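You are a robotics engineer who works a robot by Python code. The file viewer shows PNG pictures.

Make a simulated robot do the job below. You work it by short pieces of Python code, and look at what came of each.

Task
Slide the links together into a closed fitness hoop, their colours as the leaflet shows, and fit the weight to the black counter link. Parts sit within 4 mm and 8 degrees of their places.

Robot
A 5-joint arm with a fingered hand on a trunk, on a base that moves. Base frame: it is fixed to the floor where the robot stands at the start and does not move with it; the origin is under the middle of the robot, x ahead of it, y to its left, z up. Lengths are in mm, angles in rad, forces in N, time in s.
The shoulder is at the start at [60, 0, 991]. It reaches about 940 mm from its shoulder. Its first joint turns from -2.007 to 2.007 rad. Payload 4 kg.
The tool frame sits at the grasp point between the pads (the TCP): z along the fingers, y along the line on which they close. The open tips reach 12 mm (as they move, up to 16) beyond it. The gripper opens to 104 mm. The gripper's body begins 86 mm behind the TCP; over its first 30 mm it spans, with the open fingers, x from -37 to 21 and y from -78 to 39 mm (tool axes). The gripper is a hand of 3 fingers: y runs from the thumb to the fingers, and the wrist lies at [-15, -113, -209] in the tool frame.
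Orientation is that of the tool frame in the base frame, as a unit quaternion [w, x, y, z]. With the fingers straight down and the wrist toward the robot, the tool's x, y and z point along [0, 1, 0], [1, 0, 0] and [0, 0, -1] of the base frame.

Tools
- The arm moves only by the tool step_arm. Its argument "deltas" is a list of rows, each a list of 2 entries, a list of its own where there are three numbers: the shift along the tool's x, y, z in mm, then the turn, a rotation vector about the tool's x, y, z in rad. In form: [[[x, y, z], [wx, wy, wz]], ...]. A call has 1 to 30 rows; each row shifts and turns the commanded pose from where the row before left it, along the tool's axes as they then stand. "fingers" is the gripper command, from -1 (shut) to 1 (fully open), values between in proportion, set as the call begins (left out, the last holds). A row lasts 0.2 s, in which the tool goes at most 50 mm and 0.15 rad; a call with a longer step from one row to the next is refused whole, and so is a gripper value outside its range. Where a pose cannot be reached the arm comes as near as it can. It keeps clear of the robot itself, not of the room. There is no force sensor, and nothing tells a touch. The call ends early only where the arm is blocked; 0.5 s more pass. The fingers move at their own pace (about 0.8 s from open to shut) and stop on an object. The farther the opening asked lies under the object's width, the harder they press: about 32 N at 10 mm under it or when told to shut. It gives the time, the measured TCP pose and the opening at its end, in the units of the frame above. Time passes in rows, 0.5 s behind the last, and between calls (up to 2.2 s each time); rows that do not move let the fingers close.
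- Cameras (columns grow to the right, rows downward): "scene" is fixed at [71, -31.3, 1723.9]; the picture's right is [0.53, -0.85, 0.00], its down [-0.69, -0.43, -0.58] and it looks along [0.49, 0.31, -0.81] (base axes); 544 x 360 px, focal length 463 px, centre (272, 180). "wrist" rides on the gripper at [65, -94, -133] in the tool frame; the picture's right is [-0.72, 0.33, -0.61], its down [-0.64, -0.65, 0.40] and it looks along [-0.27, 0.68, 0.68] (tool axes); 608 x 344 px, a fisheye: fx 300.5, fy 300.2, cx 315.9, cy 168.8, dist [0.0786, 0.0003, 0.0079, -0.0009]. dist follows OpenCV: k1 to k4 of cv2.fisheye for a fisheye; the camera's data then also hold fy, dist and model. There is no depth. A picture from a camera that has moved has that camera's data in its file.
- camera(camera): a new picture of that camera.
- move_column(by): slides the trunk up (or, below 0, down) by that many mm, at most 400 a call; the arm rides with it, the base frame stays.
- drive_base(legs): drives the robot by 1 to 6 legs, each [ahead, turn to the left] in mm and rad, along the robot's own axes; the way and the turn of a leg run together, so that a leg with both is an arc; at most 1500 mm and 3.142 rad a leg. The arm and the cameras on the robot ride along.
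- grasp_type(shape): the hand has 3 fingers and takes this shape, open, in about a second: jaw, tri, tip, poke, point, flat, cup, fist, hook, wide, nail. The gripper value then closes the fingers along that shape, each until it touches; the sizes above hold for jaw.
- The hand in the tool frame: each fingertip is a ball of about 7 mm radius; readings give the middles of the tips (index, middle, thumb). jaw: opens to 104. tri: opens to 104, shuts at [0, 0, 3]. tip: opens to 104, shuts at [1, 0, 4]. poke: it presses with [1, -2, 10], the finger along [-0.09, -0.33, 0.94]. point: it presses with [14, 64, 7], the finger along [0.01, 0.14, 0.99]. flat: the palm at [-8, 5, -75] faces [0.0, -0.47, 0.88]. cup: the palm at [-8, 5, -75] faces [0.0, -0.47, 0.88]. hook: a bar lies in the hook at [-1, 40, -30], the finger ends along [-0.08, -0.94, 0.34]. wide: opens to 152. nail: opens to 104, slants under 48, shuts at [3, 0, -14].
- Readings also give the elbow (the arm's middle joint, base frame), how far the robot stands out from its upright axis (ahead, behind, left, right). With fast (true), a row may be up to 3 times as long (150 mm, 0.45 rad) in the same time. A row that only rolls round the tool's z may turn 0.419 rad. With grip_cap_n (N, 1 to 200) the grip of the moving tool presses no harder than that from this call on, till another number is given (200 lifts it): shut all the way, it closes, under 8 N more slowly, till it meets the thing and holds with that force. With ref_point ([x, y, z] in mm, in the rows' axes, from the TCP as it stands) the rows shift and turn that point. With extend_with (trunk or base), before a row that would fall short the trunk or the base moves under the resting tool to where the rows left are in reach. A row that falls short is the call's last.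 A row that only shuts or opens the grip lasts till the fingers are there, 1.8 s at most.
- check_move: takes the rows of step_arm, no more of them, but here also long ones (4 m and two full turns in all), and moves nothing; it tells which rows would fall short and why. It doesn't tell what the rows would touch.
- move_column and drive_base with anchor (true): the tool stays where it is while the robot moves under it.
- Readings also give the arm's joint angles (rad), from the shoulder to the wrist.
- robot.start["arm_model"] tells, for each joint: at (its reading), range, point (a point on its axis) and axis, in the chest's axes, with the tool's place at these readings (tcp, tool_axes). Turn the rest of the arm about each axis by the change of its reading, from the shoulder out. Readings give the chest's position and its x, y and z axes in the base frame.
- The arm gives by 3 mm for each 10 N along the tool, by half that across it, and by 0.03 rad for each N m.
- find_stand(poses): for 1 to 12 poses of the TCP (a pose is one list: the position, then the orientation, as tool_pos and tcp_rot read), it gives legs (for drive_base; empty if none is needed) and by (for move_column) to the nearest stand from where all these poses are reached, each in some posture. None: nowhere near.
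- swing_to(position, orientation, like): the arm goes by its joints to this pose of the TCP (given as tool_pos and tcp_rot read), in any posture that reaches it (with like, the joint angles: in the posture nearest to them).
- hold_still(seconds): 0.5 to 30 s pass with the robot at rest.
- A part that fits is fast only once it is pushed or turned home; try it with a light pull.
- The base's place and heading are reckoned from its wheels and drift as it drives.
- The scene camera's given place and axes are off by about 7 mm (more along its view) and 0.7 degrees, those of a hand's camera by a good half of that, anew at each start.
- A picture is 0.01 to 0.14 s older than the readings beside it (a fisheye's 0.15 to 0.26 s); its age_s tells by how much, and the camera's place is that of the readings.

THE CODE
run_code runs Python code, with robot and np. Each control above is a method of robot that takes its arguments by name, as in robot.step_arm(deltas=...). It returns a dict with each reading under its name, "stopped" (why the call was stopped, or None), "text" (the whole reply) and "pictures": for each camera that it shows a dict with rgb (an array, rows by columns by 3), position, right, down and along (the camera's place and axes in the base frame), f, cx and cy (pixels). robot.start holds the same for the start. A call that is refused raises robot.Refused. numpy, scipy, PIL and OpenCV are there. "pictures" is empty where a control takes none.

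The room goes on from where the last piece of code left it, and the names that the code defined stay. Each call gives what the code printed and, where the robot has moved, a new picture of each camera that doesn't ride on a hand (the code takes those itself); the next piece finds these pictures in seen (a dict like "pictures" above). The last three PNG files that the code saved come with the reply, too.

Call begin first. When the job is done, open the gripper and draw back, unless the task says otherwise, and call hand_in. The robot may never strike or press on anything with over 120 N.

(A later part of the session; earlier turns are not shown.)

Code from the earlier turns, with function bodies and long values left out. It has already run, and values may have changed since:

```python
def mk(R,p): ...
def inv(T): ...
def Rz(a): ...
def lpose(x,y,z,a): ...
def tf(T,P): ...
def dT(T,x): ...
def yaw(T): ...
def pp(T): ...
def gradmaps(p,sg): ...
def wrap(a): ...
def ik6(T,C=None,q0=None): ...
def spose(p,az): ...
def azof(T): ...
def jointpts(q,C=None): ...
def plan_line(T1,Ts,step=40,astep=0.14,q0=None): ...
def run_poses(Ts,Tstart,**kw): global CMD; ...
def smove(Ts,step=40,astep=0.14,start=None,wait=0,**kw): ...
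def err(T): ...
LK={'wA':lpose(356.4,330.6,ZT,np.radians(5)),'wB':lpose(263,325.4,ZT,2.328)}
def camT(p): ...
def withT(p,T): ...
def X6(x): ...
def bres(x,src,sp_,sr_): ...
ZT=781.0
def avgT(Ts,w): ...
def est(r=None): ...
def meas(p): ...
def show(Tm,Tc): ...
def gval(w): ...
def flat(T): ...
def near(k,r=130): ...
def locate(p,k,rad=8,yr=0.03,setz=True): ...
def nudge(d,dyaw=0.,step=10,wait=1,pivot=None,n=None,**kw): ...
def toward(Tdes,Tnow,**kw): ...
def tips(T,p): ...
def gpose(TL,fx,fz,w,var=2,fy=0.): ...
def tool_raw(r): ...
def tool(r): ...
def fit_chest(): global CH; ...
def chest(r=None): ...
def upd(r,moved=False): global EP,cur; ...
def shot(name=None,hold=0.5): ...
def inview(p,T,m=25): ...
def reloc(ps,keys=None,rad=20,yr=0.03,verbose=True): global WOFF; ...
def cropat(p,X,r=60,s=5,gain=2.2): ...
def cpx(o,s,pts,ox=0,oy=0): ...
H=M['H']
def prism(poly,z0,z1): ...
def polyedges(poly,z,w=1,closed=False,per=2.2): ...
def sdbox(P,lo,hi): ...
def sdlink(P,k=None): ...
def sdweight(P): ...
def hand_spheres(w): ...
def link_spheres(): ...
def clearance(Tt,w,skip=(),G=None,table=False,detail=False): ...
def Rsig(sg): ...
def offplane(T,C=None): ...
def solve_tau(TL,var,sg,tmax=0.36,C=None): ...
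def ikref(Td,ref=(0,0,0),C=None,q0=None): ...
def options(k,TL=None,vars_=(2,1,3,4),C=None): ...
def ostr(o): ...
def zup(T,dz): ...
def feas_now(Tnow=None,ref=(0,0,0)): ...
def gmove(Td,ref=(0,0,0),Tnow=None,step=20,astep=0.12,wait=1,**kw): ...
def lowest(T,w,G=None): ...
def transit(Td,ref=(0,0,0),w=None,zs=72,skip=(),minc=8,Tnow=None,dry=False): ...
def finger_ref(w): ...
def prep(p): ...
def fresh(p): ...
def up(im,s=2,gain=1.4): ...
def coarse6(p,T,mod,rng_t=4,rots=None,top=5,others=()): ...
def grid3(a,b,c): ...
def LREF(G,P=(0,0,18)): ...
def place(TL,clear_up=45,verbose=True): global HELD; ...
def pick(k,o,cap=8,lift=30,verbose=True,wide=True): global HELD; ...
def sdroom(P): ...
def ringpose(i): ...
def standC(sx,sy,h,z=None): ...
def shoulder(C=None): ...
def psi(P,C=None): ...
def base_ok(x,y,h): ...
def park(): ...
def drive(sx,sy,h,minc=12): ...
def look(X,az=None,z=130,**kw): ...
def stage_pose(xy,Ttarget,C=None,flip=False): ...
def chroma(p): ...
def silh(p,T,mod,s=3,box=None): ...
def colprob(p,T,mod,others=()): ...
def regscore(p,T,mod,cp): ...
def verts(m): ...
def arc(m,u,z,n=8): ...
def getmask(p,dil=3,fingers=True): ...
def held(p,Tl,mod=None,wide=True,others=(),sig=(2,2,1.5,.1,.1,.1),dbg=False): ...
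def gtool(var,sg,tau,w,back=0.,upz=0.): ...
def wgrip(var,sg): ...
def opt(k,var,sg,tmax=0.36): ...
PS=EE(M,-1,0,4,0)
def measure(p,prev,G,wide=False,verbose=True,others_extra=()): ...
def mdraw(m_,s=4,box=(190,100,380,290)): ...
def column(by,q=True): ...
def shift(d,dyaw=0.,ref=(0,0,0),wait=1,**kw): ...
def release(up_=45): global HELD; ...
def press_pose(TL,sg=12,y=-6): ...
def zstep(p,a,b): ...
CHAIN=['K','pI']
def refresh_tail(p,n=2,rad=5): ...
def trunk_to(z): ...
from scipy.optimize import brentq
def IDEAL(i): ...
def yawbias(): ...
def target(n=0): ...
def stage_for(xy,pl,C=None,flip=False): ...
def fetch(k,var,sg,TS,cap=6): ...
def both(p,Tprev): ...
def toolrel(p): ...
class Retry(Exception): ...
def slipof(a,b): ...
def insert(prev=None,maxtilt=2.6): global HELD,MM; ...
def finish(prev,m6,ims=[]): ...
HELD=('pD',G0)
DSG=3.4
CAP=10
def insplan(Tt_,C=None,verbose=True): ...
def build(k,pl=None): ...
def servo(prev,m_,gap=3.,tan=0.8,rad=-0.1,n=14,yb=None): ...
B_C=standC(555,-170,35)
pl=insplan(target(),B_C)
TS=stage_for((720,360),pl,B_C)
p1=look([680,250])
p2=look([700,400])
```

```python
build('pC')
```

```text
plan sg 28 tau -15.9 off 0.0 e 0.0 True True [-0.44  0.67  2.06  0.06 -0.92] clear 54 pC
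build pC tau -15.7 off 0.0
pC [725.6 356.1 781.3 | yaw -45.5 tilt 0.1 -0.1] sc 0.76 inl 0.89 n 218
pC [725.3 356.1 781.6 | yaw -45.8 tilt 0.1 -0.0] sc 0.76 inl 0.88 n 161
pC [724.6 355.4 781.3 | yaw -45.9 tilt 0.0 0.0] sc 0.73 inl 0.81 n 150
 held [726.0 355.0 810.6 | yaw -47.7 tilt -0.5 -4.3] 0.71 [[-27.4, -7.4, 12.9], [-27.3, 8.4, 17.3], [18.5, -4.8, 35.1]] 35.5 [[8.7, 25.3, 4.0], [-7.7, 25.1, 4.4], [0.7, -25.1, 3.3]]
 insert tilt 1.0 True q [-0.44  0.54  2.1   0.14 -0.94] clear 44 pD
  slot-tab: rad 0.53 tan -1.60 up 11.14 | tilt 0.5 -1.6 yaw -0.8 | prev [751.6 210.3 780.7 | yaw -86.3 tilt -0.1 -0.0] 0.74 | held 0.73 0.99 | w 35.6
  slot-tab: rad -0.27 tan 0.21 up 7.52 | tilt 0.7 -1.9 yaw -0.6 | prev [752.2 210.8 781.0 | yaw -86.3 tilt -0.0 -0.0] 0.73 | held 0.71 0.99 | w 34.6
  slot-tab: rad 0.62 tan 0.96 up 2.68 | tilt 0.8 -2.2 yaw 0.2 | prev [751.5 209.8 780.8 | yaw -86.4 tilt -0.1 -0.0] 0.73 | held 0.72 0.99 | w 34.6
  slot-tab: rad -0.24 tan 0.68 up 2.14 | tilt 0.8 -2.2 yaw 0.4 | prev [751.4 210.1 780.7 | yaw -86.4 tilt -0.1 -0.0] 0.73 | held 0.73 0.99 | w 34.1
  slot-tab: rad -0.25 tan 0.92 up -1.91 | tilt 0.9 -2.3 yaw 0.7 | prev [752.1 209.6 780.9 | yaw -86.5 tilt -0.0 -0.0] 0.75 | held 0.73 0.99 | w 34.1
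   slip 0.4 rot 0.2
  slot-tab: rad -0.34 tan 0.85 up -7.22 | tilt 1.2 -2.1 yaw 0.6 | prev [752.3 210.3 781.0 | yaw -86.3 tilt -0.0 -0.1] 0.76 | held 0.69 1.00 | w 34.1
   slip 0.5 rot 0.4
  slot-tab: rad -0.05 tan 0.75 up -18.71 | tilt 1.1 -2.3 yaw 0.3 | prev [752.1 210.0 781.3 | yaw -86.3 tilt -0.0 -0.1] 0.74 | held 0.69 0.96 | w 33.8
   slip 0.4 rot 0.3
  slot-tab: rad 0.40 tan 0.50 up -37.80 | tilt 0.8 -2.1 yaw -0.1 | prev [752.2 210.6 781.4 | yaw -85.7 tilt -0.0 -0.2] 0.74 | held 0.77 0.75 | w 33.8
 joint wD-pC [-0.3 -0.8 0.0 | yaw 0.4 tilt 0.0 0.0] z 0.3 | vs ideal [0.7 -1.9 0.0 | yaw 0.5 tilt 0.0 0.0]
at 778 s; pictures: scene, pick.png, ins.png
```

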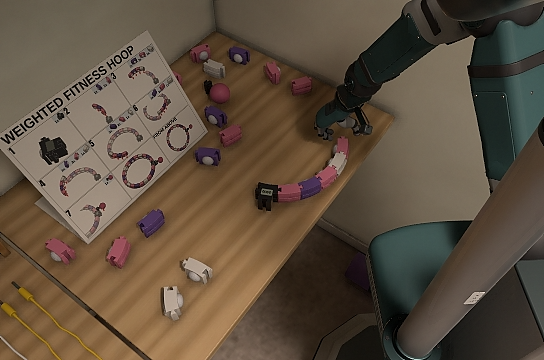

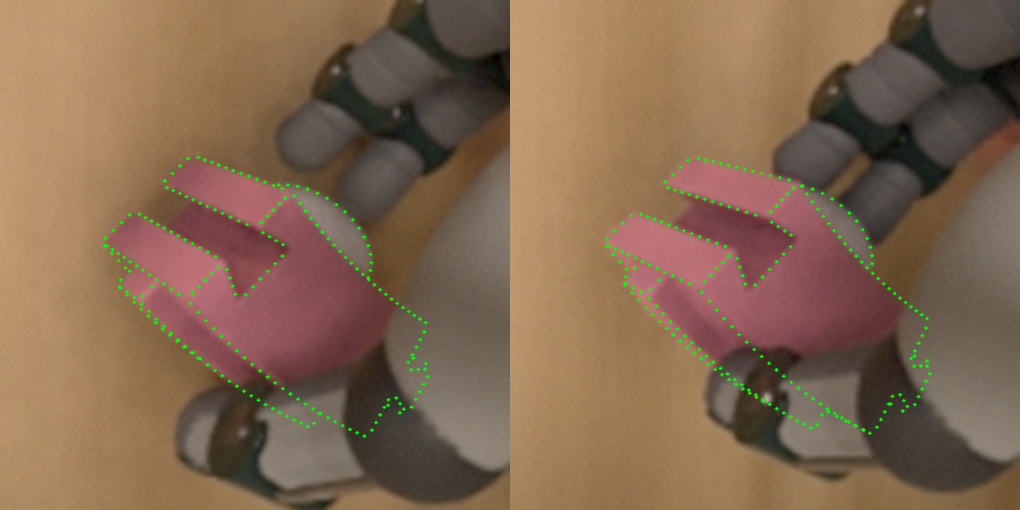

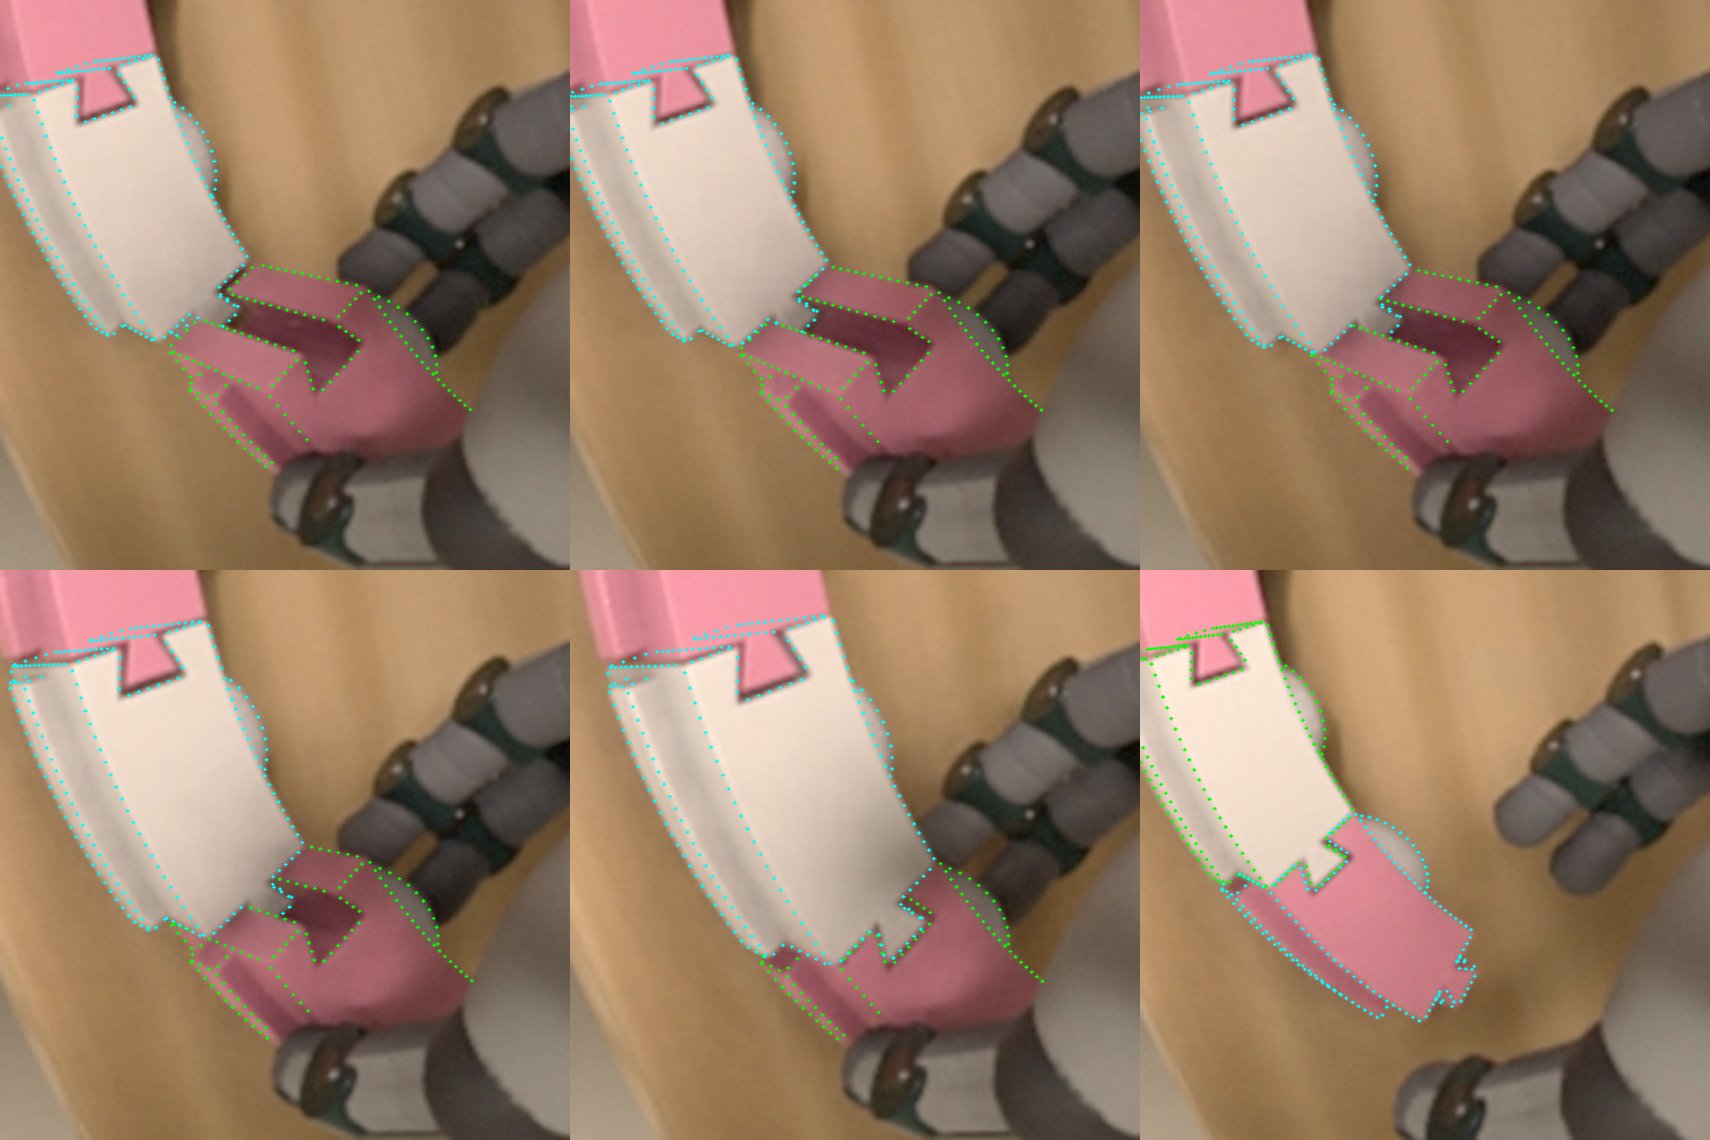

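```python
WG={1:43,2:40,3:62,4:62}
D_C=standC(495,190,75); print('room',base_ok(D_C[0,3],D_C[1,3],yaw(D_C)))
for i in range(6,17):
    print(i,IDEAL(i)[:2,3].round(),end=' '); insplan(IDEAL(i),D_C)
for k in LK:
    if k not in CHAIN: print(k,' | '.join(ostr(o) for o in options(k,C=D_C) if o['c']>-4))
```

```text
room 29.457901554988467
6 [847. 249.] plan sg 28 tau 22.9 off 2.1 e 3.1 True True [ 1.01  0.79  1.89  0.91 -1.92] clear 35 room
7 [881. 287.] plan sg 28 tau 16.7 off 0.0 e 0.0 True True [ 0.95  0.78  1.86  0.86 -2.19] clear 37 room
8 [901. 335.] plan sg 26 tau 12.0 off 0.0 e 0.0 True True [ 0.88  0.79  1.8   0.87 -2.43] clear 39 room
9 [906. 386.] plan sg 26 tau 7.1 off 0.0 e 0.0 True True [ 0.79  0.79  1.78  0.84 -2.68] clear 25 pH
10 [894. 436.] plan sg 26 tau 3.3 off 0.0 e 0.0 True True [ 0.7   0.79  1.77  0.83 -2.91] clear 1 pH
11 [868. 480.] plan sg 26 tau -0.0 off 0.0 e 10.0 True True [0.63 0.78 1.79 0.83 2.95] clear 43 pG
12 [829. 514.] plan sg 26 tau -3.4 off 0.0 e 0.0 True True [0.53 0.77 1.81 0.81 2.9 ] clear 47 W
13 [782. 534.] plan sg 26 tau -7.3 off 0.0 e 0.0 True True [0.45 0.75 1.86 0.81 2.66] clear 12 W
14 [731. 539.] plan sg 26 tau -12.5 off 0.0 e 0.0 True True [0.37 0.74 1.9  0.83 2.41] clear -11 vC
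15 [680. 527.] plan sg 28 tau -18.1 off 0.0 e 0.0 True True [0.31 0.71 1.97 0.84 2.15] clear -17 pE
16 [636. 501.] plan sg 28 tau -22.9 off 3.2 e 4.8 True True [0.27 0.7  2.04 0.84 1.85] clear 5 pE
wA 
wB V2 s24 t5 e0.0 c14(wA) ro-2.8 | V2 s15 t9 e0.0 c17(wA) ro-2.7 | V2 s27 t4 e0.0 c13(wA) ro-2.8
pB V2 s24 t3 e0.0 c21(pA) ro0.2 | V2 s15 t5 e0.0 c27(pA) ro0.2 | V2 s27 t2 e0.0 c19(pA) ro0.2 | V1 s24 t4 e0.0 c36(vA) ro-2.8 | V1 s15 t8 e0.1 c36(vA) ro-2.8 | V1 s27 t3 e0.0 c36(vA) ro-2.8
vA V2 s24 t6 e0.0 c28(room) ro0.4 | V2 s27 t5 e0.0 c26(room) ro0.4 | V1 s24 t10 e0.1 c52(pB) ro-2.5 | V1 s15 t17 e0.1 c47(pB) ro-2.5 | V1 s27 t7 e0.1 c51(pB) ro-2.5
vB V2 s24 t18 e0.0 c31(pE) ro-2.2 | V2 s27 t14 e0.0 c32(pE) ro-2.2 | V3 s16 t-21 e2.8 c8(room) ro2.2
pE V1 s24 t-3 e0.0 c10(vC) ro2.9 | V1 s15 t-5 e0.0 c5(vC) ro2.9 | V1 s27 t-2 e0.0 c12(vC) ro2.9
vC V1 s24 t21 e0.1 c4(W) ro1.0 | V1 s27 t16 e0.1 c2(W) ro1.0 | V3 s16 t-12 e0.3 c0(pE) ro2.6 | V3 s8 t-18 e0.5 c5(pE) ro2.6 | V4 s16 t-11 e0.2 c3(room) ro-0.5 | V4 s8 t-16 e0.4 c-0(room) ro-0.5
wC V2 s24 t13 e0.0 c-2(vE) ro0.8 | V2 s15 t21 e1.7 c2(vE) ro0.8 | V2 s27 t10 e0.0 c-4(vE) ro0.8 | V1 s27 t13 e0.0 c4(W) ro-2.2 | V3 s16 t-19 e0.3 c9(pF) ro-0.8
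pF V1 s15 t-5 e0.0 c-2(room) ro-0.2
vE V1 s24 t9 e0.0 c-4(room) ro0.6 | V1 s15 t15 e0.1 c8(room) ro0.6
pG V3 s16 t-6 e0.1 c26(pH) ro-0.3 | V3 s8 t-9 e0.2 c24(pH) ro-0.3
pH V2 s24 t-6 e0.0 c14(pG) ro-0.4 | V2 s15 t-11 e0.0 c14(pG) ro-0.5 | V2 s27 t-5 e0.0 c14(pG) ro-0.4
pJ V1 s24 t21 e2.2 c23(room) ro1.1 | V1 s27 t19 e0.1 c26(room) ro1.1
pA V2 s24 t-18 e0.0 c9(room) ro-1.0 | V2 s27 t-14 e0.0 c9(room) ro-1.0 | V4 s16 t12 e0.2 c4(room) ro0.6 | V4 s8 t18 e0.4 c1(room) ro0.6
at 778 s; pictures: none, as the robot has not moved
```

```python
C_C=standC(365,205,75); print('room',base_ok(C_C[0,3],C_C[1,3],yaw(C_C)))
for i in range(6,13):
    print(i,IDEAL(i)[:2,3].round(),end=' '); insplan(IDEAL(i),C_C)
for k in LK:
    if k not in CHAIN: print(k,' | '.join(ostr(o) for o in options(k,C=C_C) if o['c']>0))
drive(365,200,75)
p1=look([720,260],az=0.0); p2=look([700,460]); reloc([p1,p2]); print(base_ok(chest()[0,3],chest()[1,3],yaw(chest())),shoulder())
```

```text
room 22.923989618397258
6 [847. 249.] plan sg 28 tau 22.9 off 0.0 e 0.1 True True [ 1.12  1.03  1.35  1.21 -2.04] clear 31 room
7 [881. 287.] plan sg 27 tau 14.2 off 0.0 e 0.0 True True [ 1.07  1.01  1.35  1.12 -2.31] clear 38 room
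8 [901. 335.] plan sg 26 tau 9.0 off 0.0 e 0.0 True True [ 1.01  1.02  1.3   1.11 -2.57] clear 41 room
9 [906. 386.] plan sg 26 tau 4.6 off 0.0 e 0.0 True True [ 0.94  1.02  1.29  1.1  -2.83] clear 25 pH
10 [894. 436.] plan sg 26 tau 0.9 off 0.0 e 7.0 True True [ 0.86  1.03  1.27  1.09 -2.95] clear -2 pH
11 [868. 480.] plan sg 26 tau -2.7 off 0.0 e 0.1 True True [0.8  1.   1.32 1.07 2.95] clear 42 pG
12 [829. 514.] plan sg 26 tau -6.8 off 0.0 e 0.0 True True [0.73 0.98 1.38 1.06 2.7 ] clear 48 W
wA 
wB 
pB V2 s24 t-1 e0.0 c21(pA) ro-0.1 | V2 s27 t-1 e0.0 c19(pA) ro-0.1
vA V2 s24 t1 e0.0 c28(room) ro0.1 | V2 s27 t1 e0.0 c25(room) ro0.1 | V1 s24 t3 e0.0 c51(pB) ro-2.9 | V1 s15 t4 e0.0 c51(pB) ro-2.9 | V1 s27 t2 e0.0 c50(pB) ro-2.9
vB V2 s24 t8 e0.0 c30(pE) ro-2.6 | V2 s15 t14 e0.0 c27(pE) ro-2.6 | V2 s27 t6 e0.0 c31(pE) ro-2.6
pE V1 s24 t-8 e0.0 c10(vC) ro2.6 | V1 s15 t-14 e0.1 c5(vC) ro2.6 | V1 s27 t-6 e0.0 c12(vC) ro2.6
vC V1 s24 t13 e0.1 c2(W) ro0.8 | V1 s15 t21 e2.0 c7(W) ro0.9 | V1 s27 t10 e0.0 c1(W) ro0.8 | V3 s16 t-21 e0.2 c1(pE) ro2.3
wC V2 s15 t17 e0.0 c2(vE) ro0.7
pF 
vE V1 s15 t12 e0.0 c8(room) ro0.5
pG V2 s27 t20 e0.0 c13(room) ro1.1 | V3 s16 t-9 e0.1 c27(pH) ro-0.4 | V3 s8 t-14 e0.2 c24(pH) ro-0.5
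pH V2 s24 t-8 e0.0 c14(pG) ro-0.6 | V2 s15 t-14 e0.0 c13(pG) ro-0.6 | V2 s27 t-6 e0.0 c14(pG) ro-0.6
pJ V1 s24 t17 e0.1 c12(room) ro0.9 | V1 s27 t13 e0.0 c17(room) ro0.9
pA V2 s27 t-21 e0.8 c9(room) ro-1.2 | V4 s16 t7 e0.1 c15(room) ro0.3 | V4 s8 t9 e0.2 c16(room) ro0.3
legs [[-90.0, 0.0], [0.0, 1.28], [328.39, 0.0], [0.0, -0.59], [90.0, 0.0]] room 28
shoulder [ 357.  197. 1109.] heading 76.2
   pC [ 7.7 -1.   0. ] -0.7 0.76
   pD [ 7.  -1.7  0.9] -0.4 0.79
   vD [ 5.8 -0.6  0.2] -1.2 0.75
   pI [ 6.8 -0.7  0.7] -0.5 0.75
   wD [ 7.2 -0.9  0.5] -0.2 0.75
   K [ 6.4 -0.5 -0.9] -0.4 0.7
   vB [ 8.8 -0.2 -0.5] -0.7 0.88
   pE [ 8.7 -1.3  0.7] -0.6 0.83
   vC [ 9.8 -1.5 -0.4] -1.1 0.82
   pG [10.  -3.9  0.6] -1.2 0.75
reloc n=10 shift [-7.8  1.3] rot 0.52 res 0.6
38.09822143039955 [ 350.326  195.083 1108.95 ]
at 797 s; pictures: scene
```

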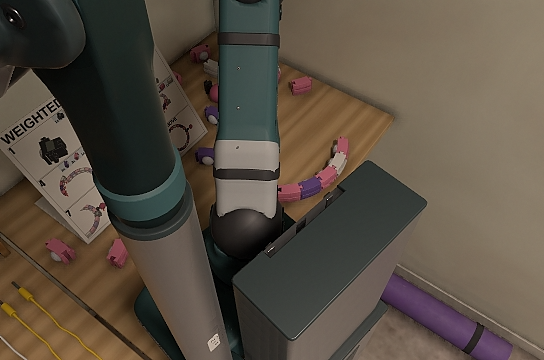

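```python
def stage_spot(pl,flip,C=None,cands=None):
    best=None
    for xy in (cands or [(x,y) for x in range(660,840,20) for y in range(310,460,20)]):
        try: TS=stage_for(xy,pl,C,flip)
        except Exception: continue
        T=TS@gtool(2,np.radians(pl['sg']),pl['tau'],52,5); c=min(clearance(T,52,(),inv(T)@TS),min((np.linalg.norm(TS[:2,3]-LK[k][:2,3])-62) for k in LK if np.linalg.norm(TS[:2,3]-LK[k][:2,3])>0.1))
        if best is None or c>best[0]:
            if ikref(T,(0,0,0),C)[3] and ikref(zup(T,90),(0,0,0),C)[3]: best=(c,TS)
    print('stage',pp(best[1]),'room %.0f'%best[0]); return best[1]
pl=insplan(target()); TS=stage_spot(pl,True)
fetch('vB',2,25,TS); build('vB',pl)
```

```text
plan sg 28 tau 22.9 off 0.1 e 0.2 True True [ 1.14  1.07  1.27  1.25 -2.03] clear 34 room
stage [820.0 350.0 781.0 | yaw -44.2 tilt 0.0 0.0] room 69
fetch vB tau 7.1 off 0.0
vB [604.7 500.5 781.3 | yaw 25.6 tilt 0.0 -0.0] sc 0.81 inl 0.66 n 197
vB [604.4 500.2 780.6 | yaw 24.5 tilt 0.0 -0.0] sc 0.85 inl 0.69 n 156
vB [604.9 500.8 781.5 | yaw 23.6 tilt 0.0 -0.0] sc 0.83 inl 0.71 n 153
 held [605.0 501.1 810.2 | yaw 25.1 tilt -0.3 -1.8] 0.89 [[-26.2, -10.0, 15.6], [-25.4, 8.0, 12.9], [19.2, 0.7, 35.0]] 34.8 [[8.9, 24.0, 3.8], [-9.3, 23.7, 4.3], [0.0, -25.7, 2.5]]
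 set-down tilt 10.5 True (np.float64(69.95245980667514), 'pC')
vB [821.2 347.1 780.9 | yaw -43.8 tilt 0.1 -0.0] sc 0.74 inl 0.64 n 211
 placed, tilt at set-down 10.5, off [ 1.2 -2.9] 0.5
build vB tau 21.9 off 0.0
vB [821.9 348.0 780.5 | yaw -43.7 tilt 0.0 -0.0] sc 0.82 inl 0.9 n 135
vB [821.5 347.4 780.0 | yaw -43.6 tilt 0.0 -0.0] sc 0.83 inl 0.84 n 116
vB [821.5 347.6 780.3 | yaw -43.5 tilt 0.0 -0.0] sc 0.84 inl 0.87 n 117
 held [823.1 347.6 808.3 | yaw -40.5 tilt 0.9 -4.3] 0.87 [[-26.2, -8.8, 20.7], [-25.6, 7.1, 13.7], [18.9, 6.4, 35.6]] 35.2 [[8.4, 24.1, 3.8], [-9.0, 24.0, 4.0], [-0.6, -24.9, 2.9]]
 insert tilt 2.2 True q [ 1.14  0.99  1.27  1.35 -1.99] clear 28 room
  slot-tab: rad 1.52 tan -0.96 up 8.21 | tilt -1.5 -2.1 yaw 2.0 | prev [802.0 221.3 781.1 | yaw -68.4 tilt 0.0 -0.1] 0.75 | held 0.85 1.00 | w 33.5
  slot-tab: rad 0.65 tan -0.55 up 7.12 | tilt -1.9 -3.2 yaw -1.2 | prev [802.2 221.5 781.0 | yaw -68.0 tilt -0.0 -0.1] 0.73 | held 0.85 1.00 | w 34.0
  slot-tab: rad -0.01 tan 0.39 up 3.70 | tilt -1.5 -2.7 yaw 0.5 | prev [801.7 221.4 781.1 | yaw -68.2 tilt 0.0 -0.1] 0.73 | held 0.85 1.00 | w 34.0
restage tilt seen
vB [824.8 343.7 780.3 | yaw -40.7 tilt 0.0 -0.0] sc 0.8 inl 0.88 n 124
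 placed, tilt at set-down 6.3, off [ 3.6 -3.4] 3.9
build vB tau 18.4 off 0.0
vB [824.9 344.3 780.7 | yaw -40.8 tilt 0.0 -0.0] sc 0.81 inl 0.87 n 131
vB [824.1 344.1 780.0 | yaw -40.7 tilt 0.0 -0.0] sc 0.84 inl 0.9 n 115
vB [824.3 344.0 779.8 | yaw -40.5 tilt 0.0 -0.0] sc 0.83 inl 0.86 n 111
 held [825.7 344.1 808.2 | yaw -37.7 tilt 1.1 -4.0] 0.89 [[-26.1, -8.6, 19.6], [-25.0, 8.3, 13.6], [19.8, 5.3, 35.4]] 35.5 [[8.9, 24.7, 4.1], [-9.1, 24.1, 4.2], [0.1, -25.0, 4.0]]
 insert tilt 3.5 True q [ 1.14  0.97  1.33  1.26 -1.99] clear 38 room
restage tilt
vB [829.2 339.9 780.5 | yaw -39.8 tilt 0.0 -0.0] sc 0.81 inl 0.88 n 131
 placed, tilt at set-down 6.2, off [ 4.4 -3.8] 5.3
build vB tau 17.3 off 0.0
vB [829.4 340.5 780.3 | yaw -39.7 tilt 0.0 -0.0] sc 0.82 inl 0.78 n 135
vB [828.6 340.6 780.0 | yaw -39.8 tilt 0.0 -0.0] sc 0.82 inl 0.77 n 116
vB [828.9 341.0 779.8 | yaw -39.9 tilt 0.0 -0.0] sc 0.85 inl 0.73 n 108
 held [829.0 339.8 809.5 | yaw -37.1 tilt 0.5 -3.6] 0.9 [[-26.0, -9.4, 18.1], [-24.9, 8.2, 12.1], [18.3, 5.0, 36.6]] 36.3 [[9.3, 24.6, 4.7], [-9.3, 24.1, 5.1], [0.3, -24.6, 2.1]]
 insert tilt 3.8 True q [ 1.14  0.95  1.37  1.21 -1.99] clear 44 wD
restage tilt
vB [830.5 336.8 780.4 | yaw -39.9 tilt 0.0 -0.1] sc 0.8 inl 0.8 n 156
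 placed, tilt at set-down 6.3, off [ 1.3 -3.1] 5.8
Traceback (most recent call last):
  File "code85", line 12, in <module>
    fetch('vB',2,25,TS); build('vB',pl)
                         ~~~~~^^^^^^^^^
  File "code79", line 18, in build
    raise Exception('gave up')
Exception: gave up
at 869 s; pictures: scene, ins.png, pick.png
```

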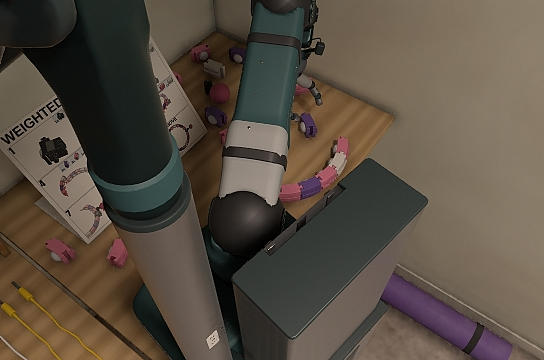

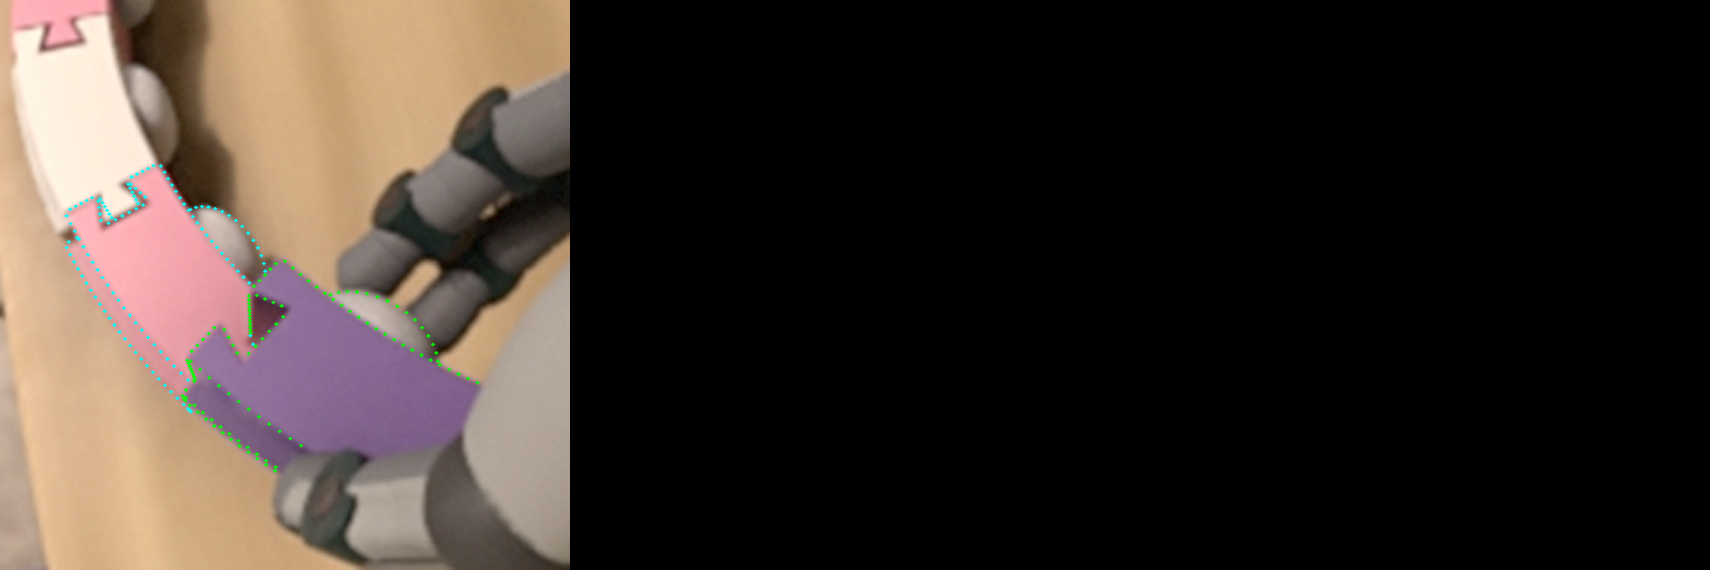

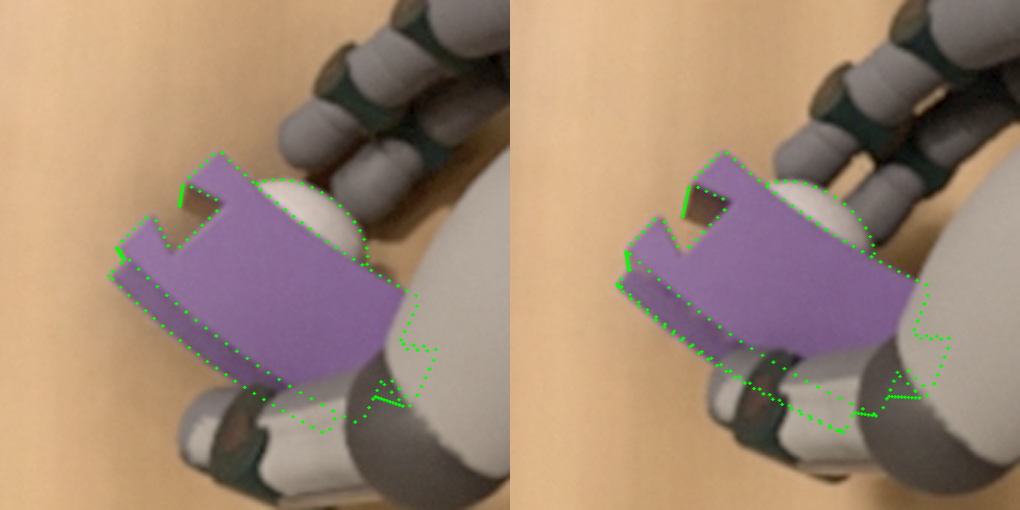

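```python
import inspect
GLOG=[]
def yawfix(Tt_,G,C=None):
    """yaw by which the target would have to turn for zero tilt with this grip"""
    f=lambda a: offplane(mk(Rz(a)@Tt_[:3,:3],Tt_[:3,3])@inv(G),C)
    As=np.linspace(-0.9,0.9,73); v=np.array([f(a) for a in As]); i=np.where(v[:-1]*v[1:]<=0)[0]
    if not len(i): return As[np.abs(v).argmin()]
    i=i[np.abs(As[i]).argmin()]; return brentq(f,As[i],As[i+1])
PB=[0.]
def build2(k,sg,tries=3,mt=(2.0,2.3,2.8),cap=None,tmax=0.48,bias=0.):
    cap=cap or CAP
    for t in range(tries):
        o=opt(k,2,sg,tmax); T0_=LK[k].copy(); print('build',k,'staged yaw %.1f tau %.1f off %.1f'%(np.degrees(yaw(T0_)),np.degrees(o['tau']),o['off']))
        pick(k,o,cap=cap,verbose=False); G=HELD[1]; dy=yawfix(zup(target(),H),G); print('  yawfix %.1f'%np.degrees(dy))
        GLOG.append(dict(k=k,sg=sg,tau=o['tau'],G=G,cap=cap,T0=T0_,dy=dy,C=chest()))
        try: return insert(maxtilt=mt[min(t,len(mt)-1)])
        except Retry as ex:
            dy=yawfix(zup(target(),H),HELD[1]); want=yaw(T0_)-0.8*dy; cmd=want-bias
            print('restage',ex,'want %.1f cmd %.1f'%(np.degrees(want),np.degrees(cmd))); place(lpose(*T0_[:2,3],ZT,cmd)); bias=wrap(yaw(LK[k])-cmd)
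    raise Exception('gave up')
pl=insplan(target())
build2('vB',28,bias=np.radians(4.5),tries=3)
```

```text
plan sg 28 tau 22.9 off 0.3 e 0.5 True True [ 1.14  1.09  1.26  1.24 -2.02] clear -6 vB
build vB staged yaw -39.9 tau 17.1 off 0.0
vB [830.8 337.6 780.2 | yaw -39.9 tilt 0.0 -0.0] sc 0.83 inl 0.83 n 132
vB [830.6 337.0 779.7 | yaw -40.0 tilt 0.0 -0.0] sc 0.83 inl 0.77 n 115
vB [830.2 337.0 779.9 | yaw -40.0 tilt 0.0 -0.0] sc 0.86 inl 0.72 n 107
 held [832.5 336.8 808.0 | yaw -36.4 tilt 1.4 -4.5] 0.91 [[-26.3, -8.9, 19.4], [-25.4, 7.7, 13.8], [19.0, 5.1, 37.8]] 35.8 [[8.6, 25.0, 4.3], [-9.0, 24.7, 4.4], [-0.2, -25.0, 1.4]]
  yawfix 10.6
 insert tilt 4.6 True q [ 1.14  0.96  1.35  1.23 -1.98] clear 42 room
restage tilt want -48.4 cmd -52.9
vB [832.1 333.0 780.2 | yaw -48.6 tilt 0.0 -0.0] sc 0.8 inl 0.81 n 156
 placed, tilt at set-down 9.8, off [ 1.6 -3.9] 4.3
build vB staged yaw -48.6 tau 25.7 off 0.0
vB [832.1 333.0 780.8 | yaw -48.8 tilt 0.0 -0.0] sc 0.83 inl 0.93 n 127
vB [832.2 333.3 780.6 | yaw -48.6 tilt 0.0 -0.0] sc 0.82 inl 0.85 n 118
vB [832.1 333.1 780.2 | yaw -48.5 tilt 0.0 -0.0] sc 0.81 inl 0.88 n 114
 held [837.4 331.6 810.2 | yaw -44.5 tilt -0.3 -7.7] 0.88 [[-25.4, -9.3, 23.5], [-25.5, 6.4, 15.1], [18.2, 6.0, 33.9]] 33.6 [[8.8, 22.6, 3.7], [-9.0, 23.0, 4.3], [-0.5, -23.8, 2.9]]
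  yawfix 7.9
 insert tilt 4.9 True q [ 1.14  1.07  1.17  1.43 -1.97] clear 14 room
restage tilt want -54.9 cmd -59.2
vB [837.7 329.0 780.5 | yaw -52.8 tilt 0.0 -0.0] sc 0.81 inl 0.9 n 114
 placed, tilt at set-down 15.1, off [ 5.5 -4. ] 6.4
build vB staged yaw -52.8 tau 27.5 off 0.9
vB [837.8 329.2 780.7 | yaw -52.7 tilt 0.0 -0.0] sc 0.8 inl 0.91 n 123
vB [837.3 329.2 780.6 | yaw -52.8 tilt 0.0 -0.0] sc 0.82 inl 0.87 n 116
vB [837.5 328.9 780.4 | yaw -52.6 tilt 0.0 -0.0] sc 0.82 inl 0.83 n 108
 held [837.5 327.4 810.2 | yaw -48.0 tilt -0.7 -4.4] 0.86 [[-26.9, -7.1, 21.2], [-25.6, 7.7, 13.5], [17.9, 8.0, 35.0]] 34.7 [[9.1, 24.8, 3.6], [-7.7, 24.3, 3.9], [0.1, -23.6, 3.3]]
  yawfix 0.5
 insert tilt 0.3 True q [ 1.14  1.07  1.17  1.43 -1.96] clear 13 room
  slot-tab: rad 2.32 tan 0.39 up 8.67 | tilt -0.0 -0.7 yaw 1.2 | prev [801.8 221.7 781.1 | yaw -68.5 tilt 0.0 -0.0] 0.74 | held 0.82 1.00 | w 34.7
  slot-tab: rad -0.19 tan 1.97 up 1.87 | tilt 0.8 -1.5 yaw 0.1 | prev [801.8 221.0 781.0 | yaw -68.0 tilt 0.0 -0.0] 0.73 | held 0.83 1.00 | w 34.9
  slot-tab: rad 0.27 tan 0.46 up 2.93 | tilt 0.6 -2.2 yaw -0.1 | prev [801.9 221.7 781.0 | yaw -68.1 tilt -0.0 -0.0] 0.74 | held 0.83 1.00 | w 35.2
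  slot-tab: rad 0.53 tan 1.08 up -1.83 | tilt 0.4 -2.7 yaw -0.7 | prev [801.1 221.8 781.2 | yaw -68.0 tilt -0.0 -0.1] 0.72 | held 0.83 1.00 | w 35.2
   slip 0.1 rot 0.6
  slot-tab: rad -0.41 tan 0.54 up -7.51 | tilt -0.1 -2.8 yaw 0.2 | prev [802.1 221.4 781.1 | yaw -68.9 tilt 0.0 -0.1] 0.72 | held 0.84 1.00 | w 35.2
   slip 0.4 rot 0.9
  slot-tab: rad -0.32 tan 0.97 up -18.41 | tilt 0.8 -2.7 yaw 0.1 | prev [801.4 222.2 781.2 | yaw -68.4 tilt 0.0 -0.1] 0.72 | held 0.83 1.00 | w 35.2
   slip 0.2 rot 0.6
  slot-tab: rad 1.33 tan -0.62 up -37.98 | tilt -0.8 -2.8 yaw 0.1 | prev [801.6 222.3 780.8 | yaw -68.4 tilt 0.0 -0.2] 0.78 | held 0.86 0.99 | w 35.2
 joint pC-vB [-0.3 -0.1 0.0 | yaw 1.2 tilt 0.0 0.0] z 0.7 | vs ideal [0.2 -1.3 0.0 | yaw 0.3 tilt 0.0 0.0]
at 922 s; pictures: scene, pick.png, ins.png
```

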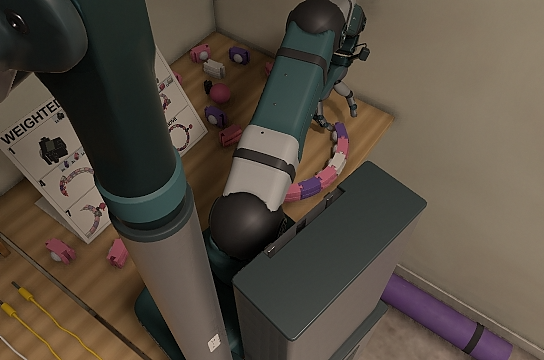

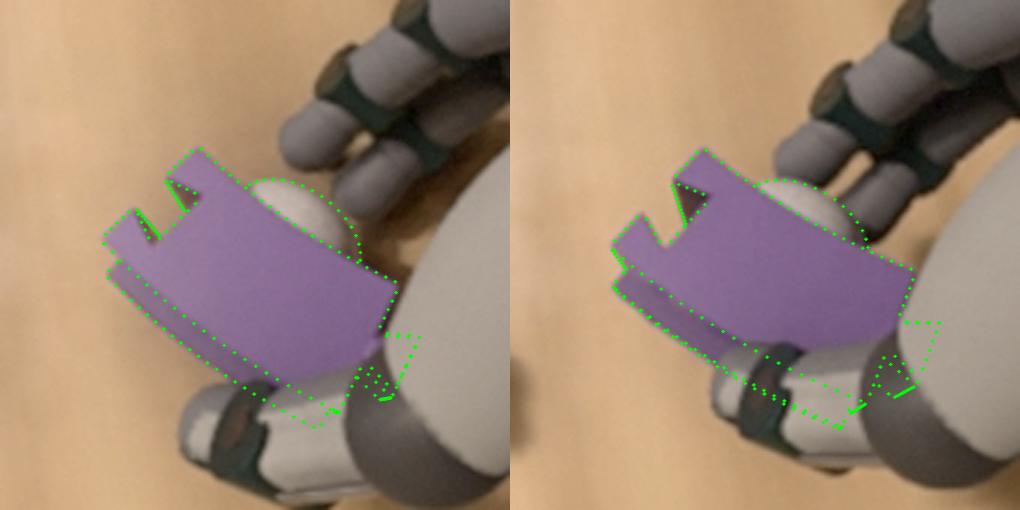

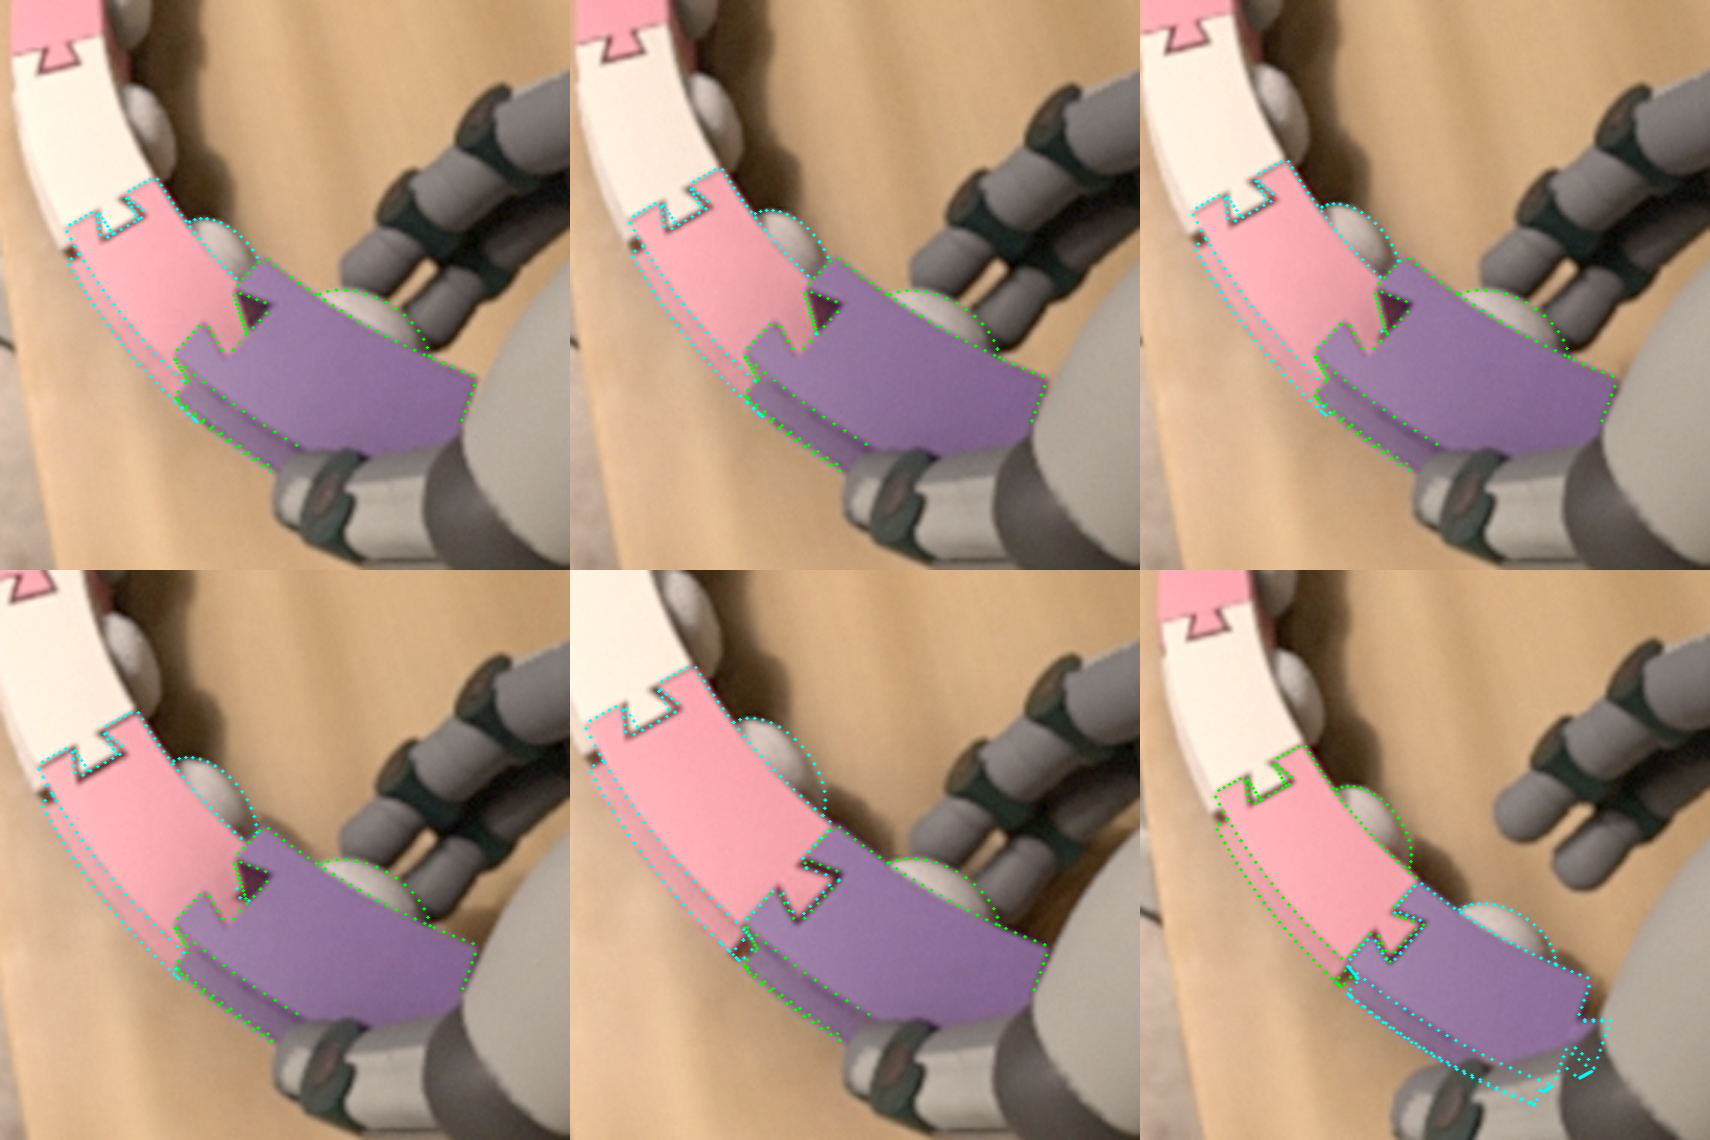

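```python
pl=insplan(target())
for k in ['pH','pG','pE','pJ','pF','wC','vE','vC']:
    print(k,pp(LK[k]),[ostr(o) for o in options(k)])
```

```text
plan sg 28 tau 13.3 off 0.0 e 0.0 True True [ 1.09  1.03  1.3   1.13 -2.31] clear 45 room
pH [953.8 433.1 781.0 | yaw -126.9 tilt 0.0 0.0] ['V2 s24 t-8 e0.0 c14(pG) ro-0.6', 'V2 s15 t-14 e0.0 c13(pG) ro-0.6', 'V2 s27 t-6 e0.0 c14(pG) ro-0.5', 'V1 s24 t-8 e0.0 c-41(room) ro2.6', 'V1 s27 t-6 e0.0 c-31(room) ro2.6']
pG [960.7 532.3 781.0 | yaw 141.9 tilt 0.0 0.0] ['V2 s27 t20 e0.0 c13(room) ro1.1', 'V3 s16 t-9 e0.1 c27(pH) ro-0.4', 'V3 s8 t-13 e0.2 c24(pH) ro-0.5']
pE [689.9 494.0 781.0 | yaw -109.0 tilt 0.0 0.0] ['V2 s24 t-7 e0.0 c-14(vC) ro-0.5', 'V2 s15 t-13 e0.0 c-11(vC) ro-0.5', 'V2 s27 t-6 e0.0 c-15(vC) ro-0.5', 'V1 s24 t-8 e0.0 c10(vC) ro2.6', 'V1 s15 t-14 e0.1 c5(vC) ro2.6', 'V1 s27 t-6 e0.0 c12(vC) ro2.6']
pJ [779.8 766.4 781.0 | yaw -1.5 tilt 0.0 0.0] ['V1 s24 t17 e0.1 c12(room) ro0.9', 'V1 s27 t13 e0.0 c17(room) ro0.9', 'V4 s16 t-15 e0.2 c-37(room) ro-0.6', 'V4 s8 t-21 e1.2 c-58(room) ro-0.7']
pF [917.4 762.8 781.0 | yaw 64.4 tilt 0.0 0.0] []
wC [879.2 687.5 781.0 | yaw -175.4 tilt 0.0 0.0] ['V2 s24 t9 e0.0 c-2(vE) ro0.6', 'V2 s15 t17 e0.0 c2(vE) ro0.7']
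vE [972.0 657.3 781.0 | yaw 8.0 tilt 0.0 0.0] []
vC [727.3 566.7 781.0 | yaw -3.6 tilt 0.0 0.0] ['V2 s24 t18 e0.0 c-15(room) ro-2.2', 'V2 s27 t14 e0.0 c-14(room) ro-2.2', 'V1 s24 t13 e0.1 c2(W) ro0.8', 'V1 s15 t21 e1.9 c7(W) ro0.9', 'V1 s27 t10 e0.0 c1(W) ro0.8', 'V3 s16 t-21 e0.4 c1(pE) ro2.3', 'V4 s16 t-18 e0.3 c-9(room) ro-0.8']
at 922 s; pictures: none, as the robot has not moved
```

```python
TS=stage_spot(pl,True)
fetch('pH',2,24,TS)
```

```text
stage [740.0 350.0 781.0 | yaw -27.5 tilt 0.0 0.0] room 69
fetch pH tau -7.9 off 0.0
pH [953.7 431.7 782.6 | yaw -126.9 tilt 0.0 -0.0] sc 0.8 inl 0.76 n 205
pH [953.6 432.2 780.1 | yaw -126.8 tilt 0.0 -0.0] sc 0.79 inl 0.77 n 149
pH [953.9 432.4 780.2 | yaw -126.8 tilt 0.0 0.0] sc 0.8 inl 0.78 n 143
 held [952.9 431.6 808.6 | yaw -125.4 tilt 0.9 -2.1] 0.79 [[-26.8, -7.9, 12.5], [-24.9, 11.0, 14.9], [20.2, -2.6, 32.1]] 34.7 [[9.4, 24.5, 2.9], [-9.7, 23.3, 3.3], [0.2, -25.9, 3.1]]
 set-down tilt 16.3 True (np.float64(69.8123232405271), 'K')
pH [744.0 347.6 781.0 | yaw -24.5 tilt 0.0 -0.1] sc 0.8 inl 0.89 n 234
 placed, tilt at set-down 16.3, off [ 4.  -2.4] 3.0
at 942 s; pictures: scene, pick.png
```

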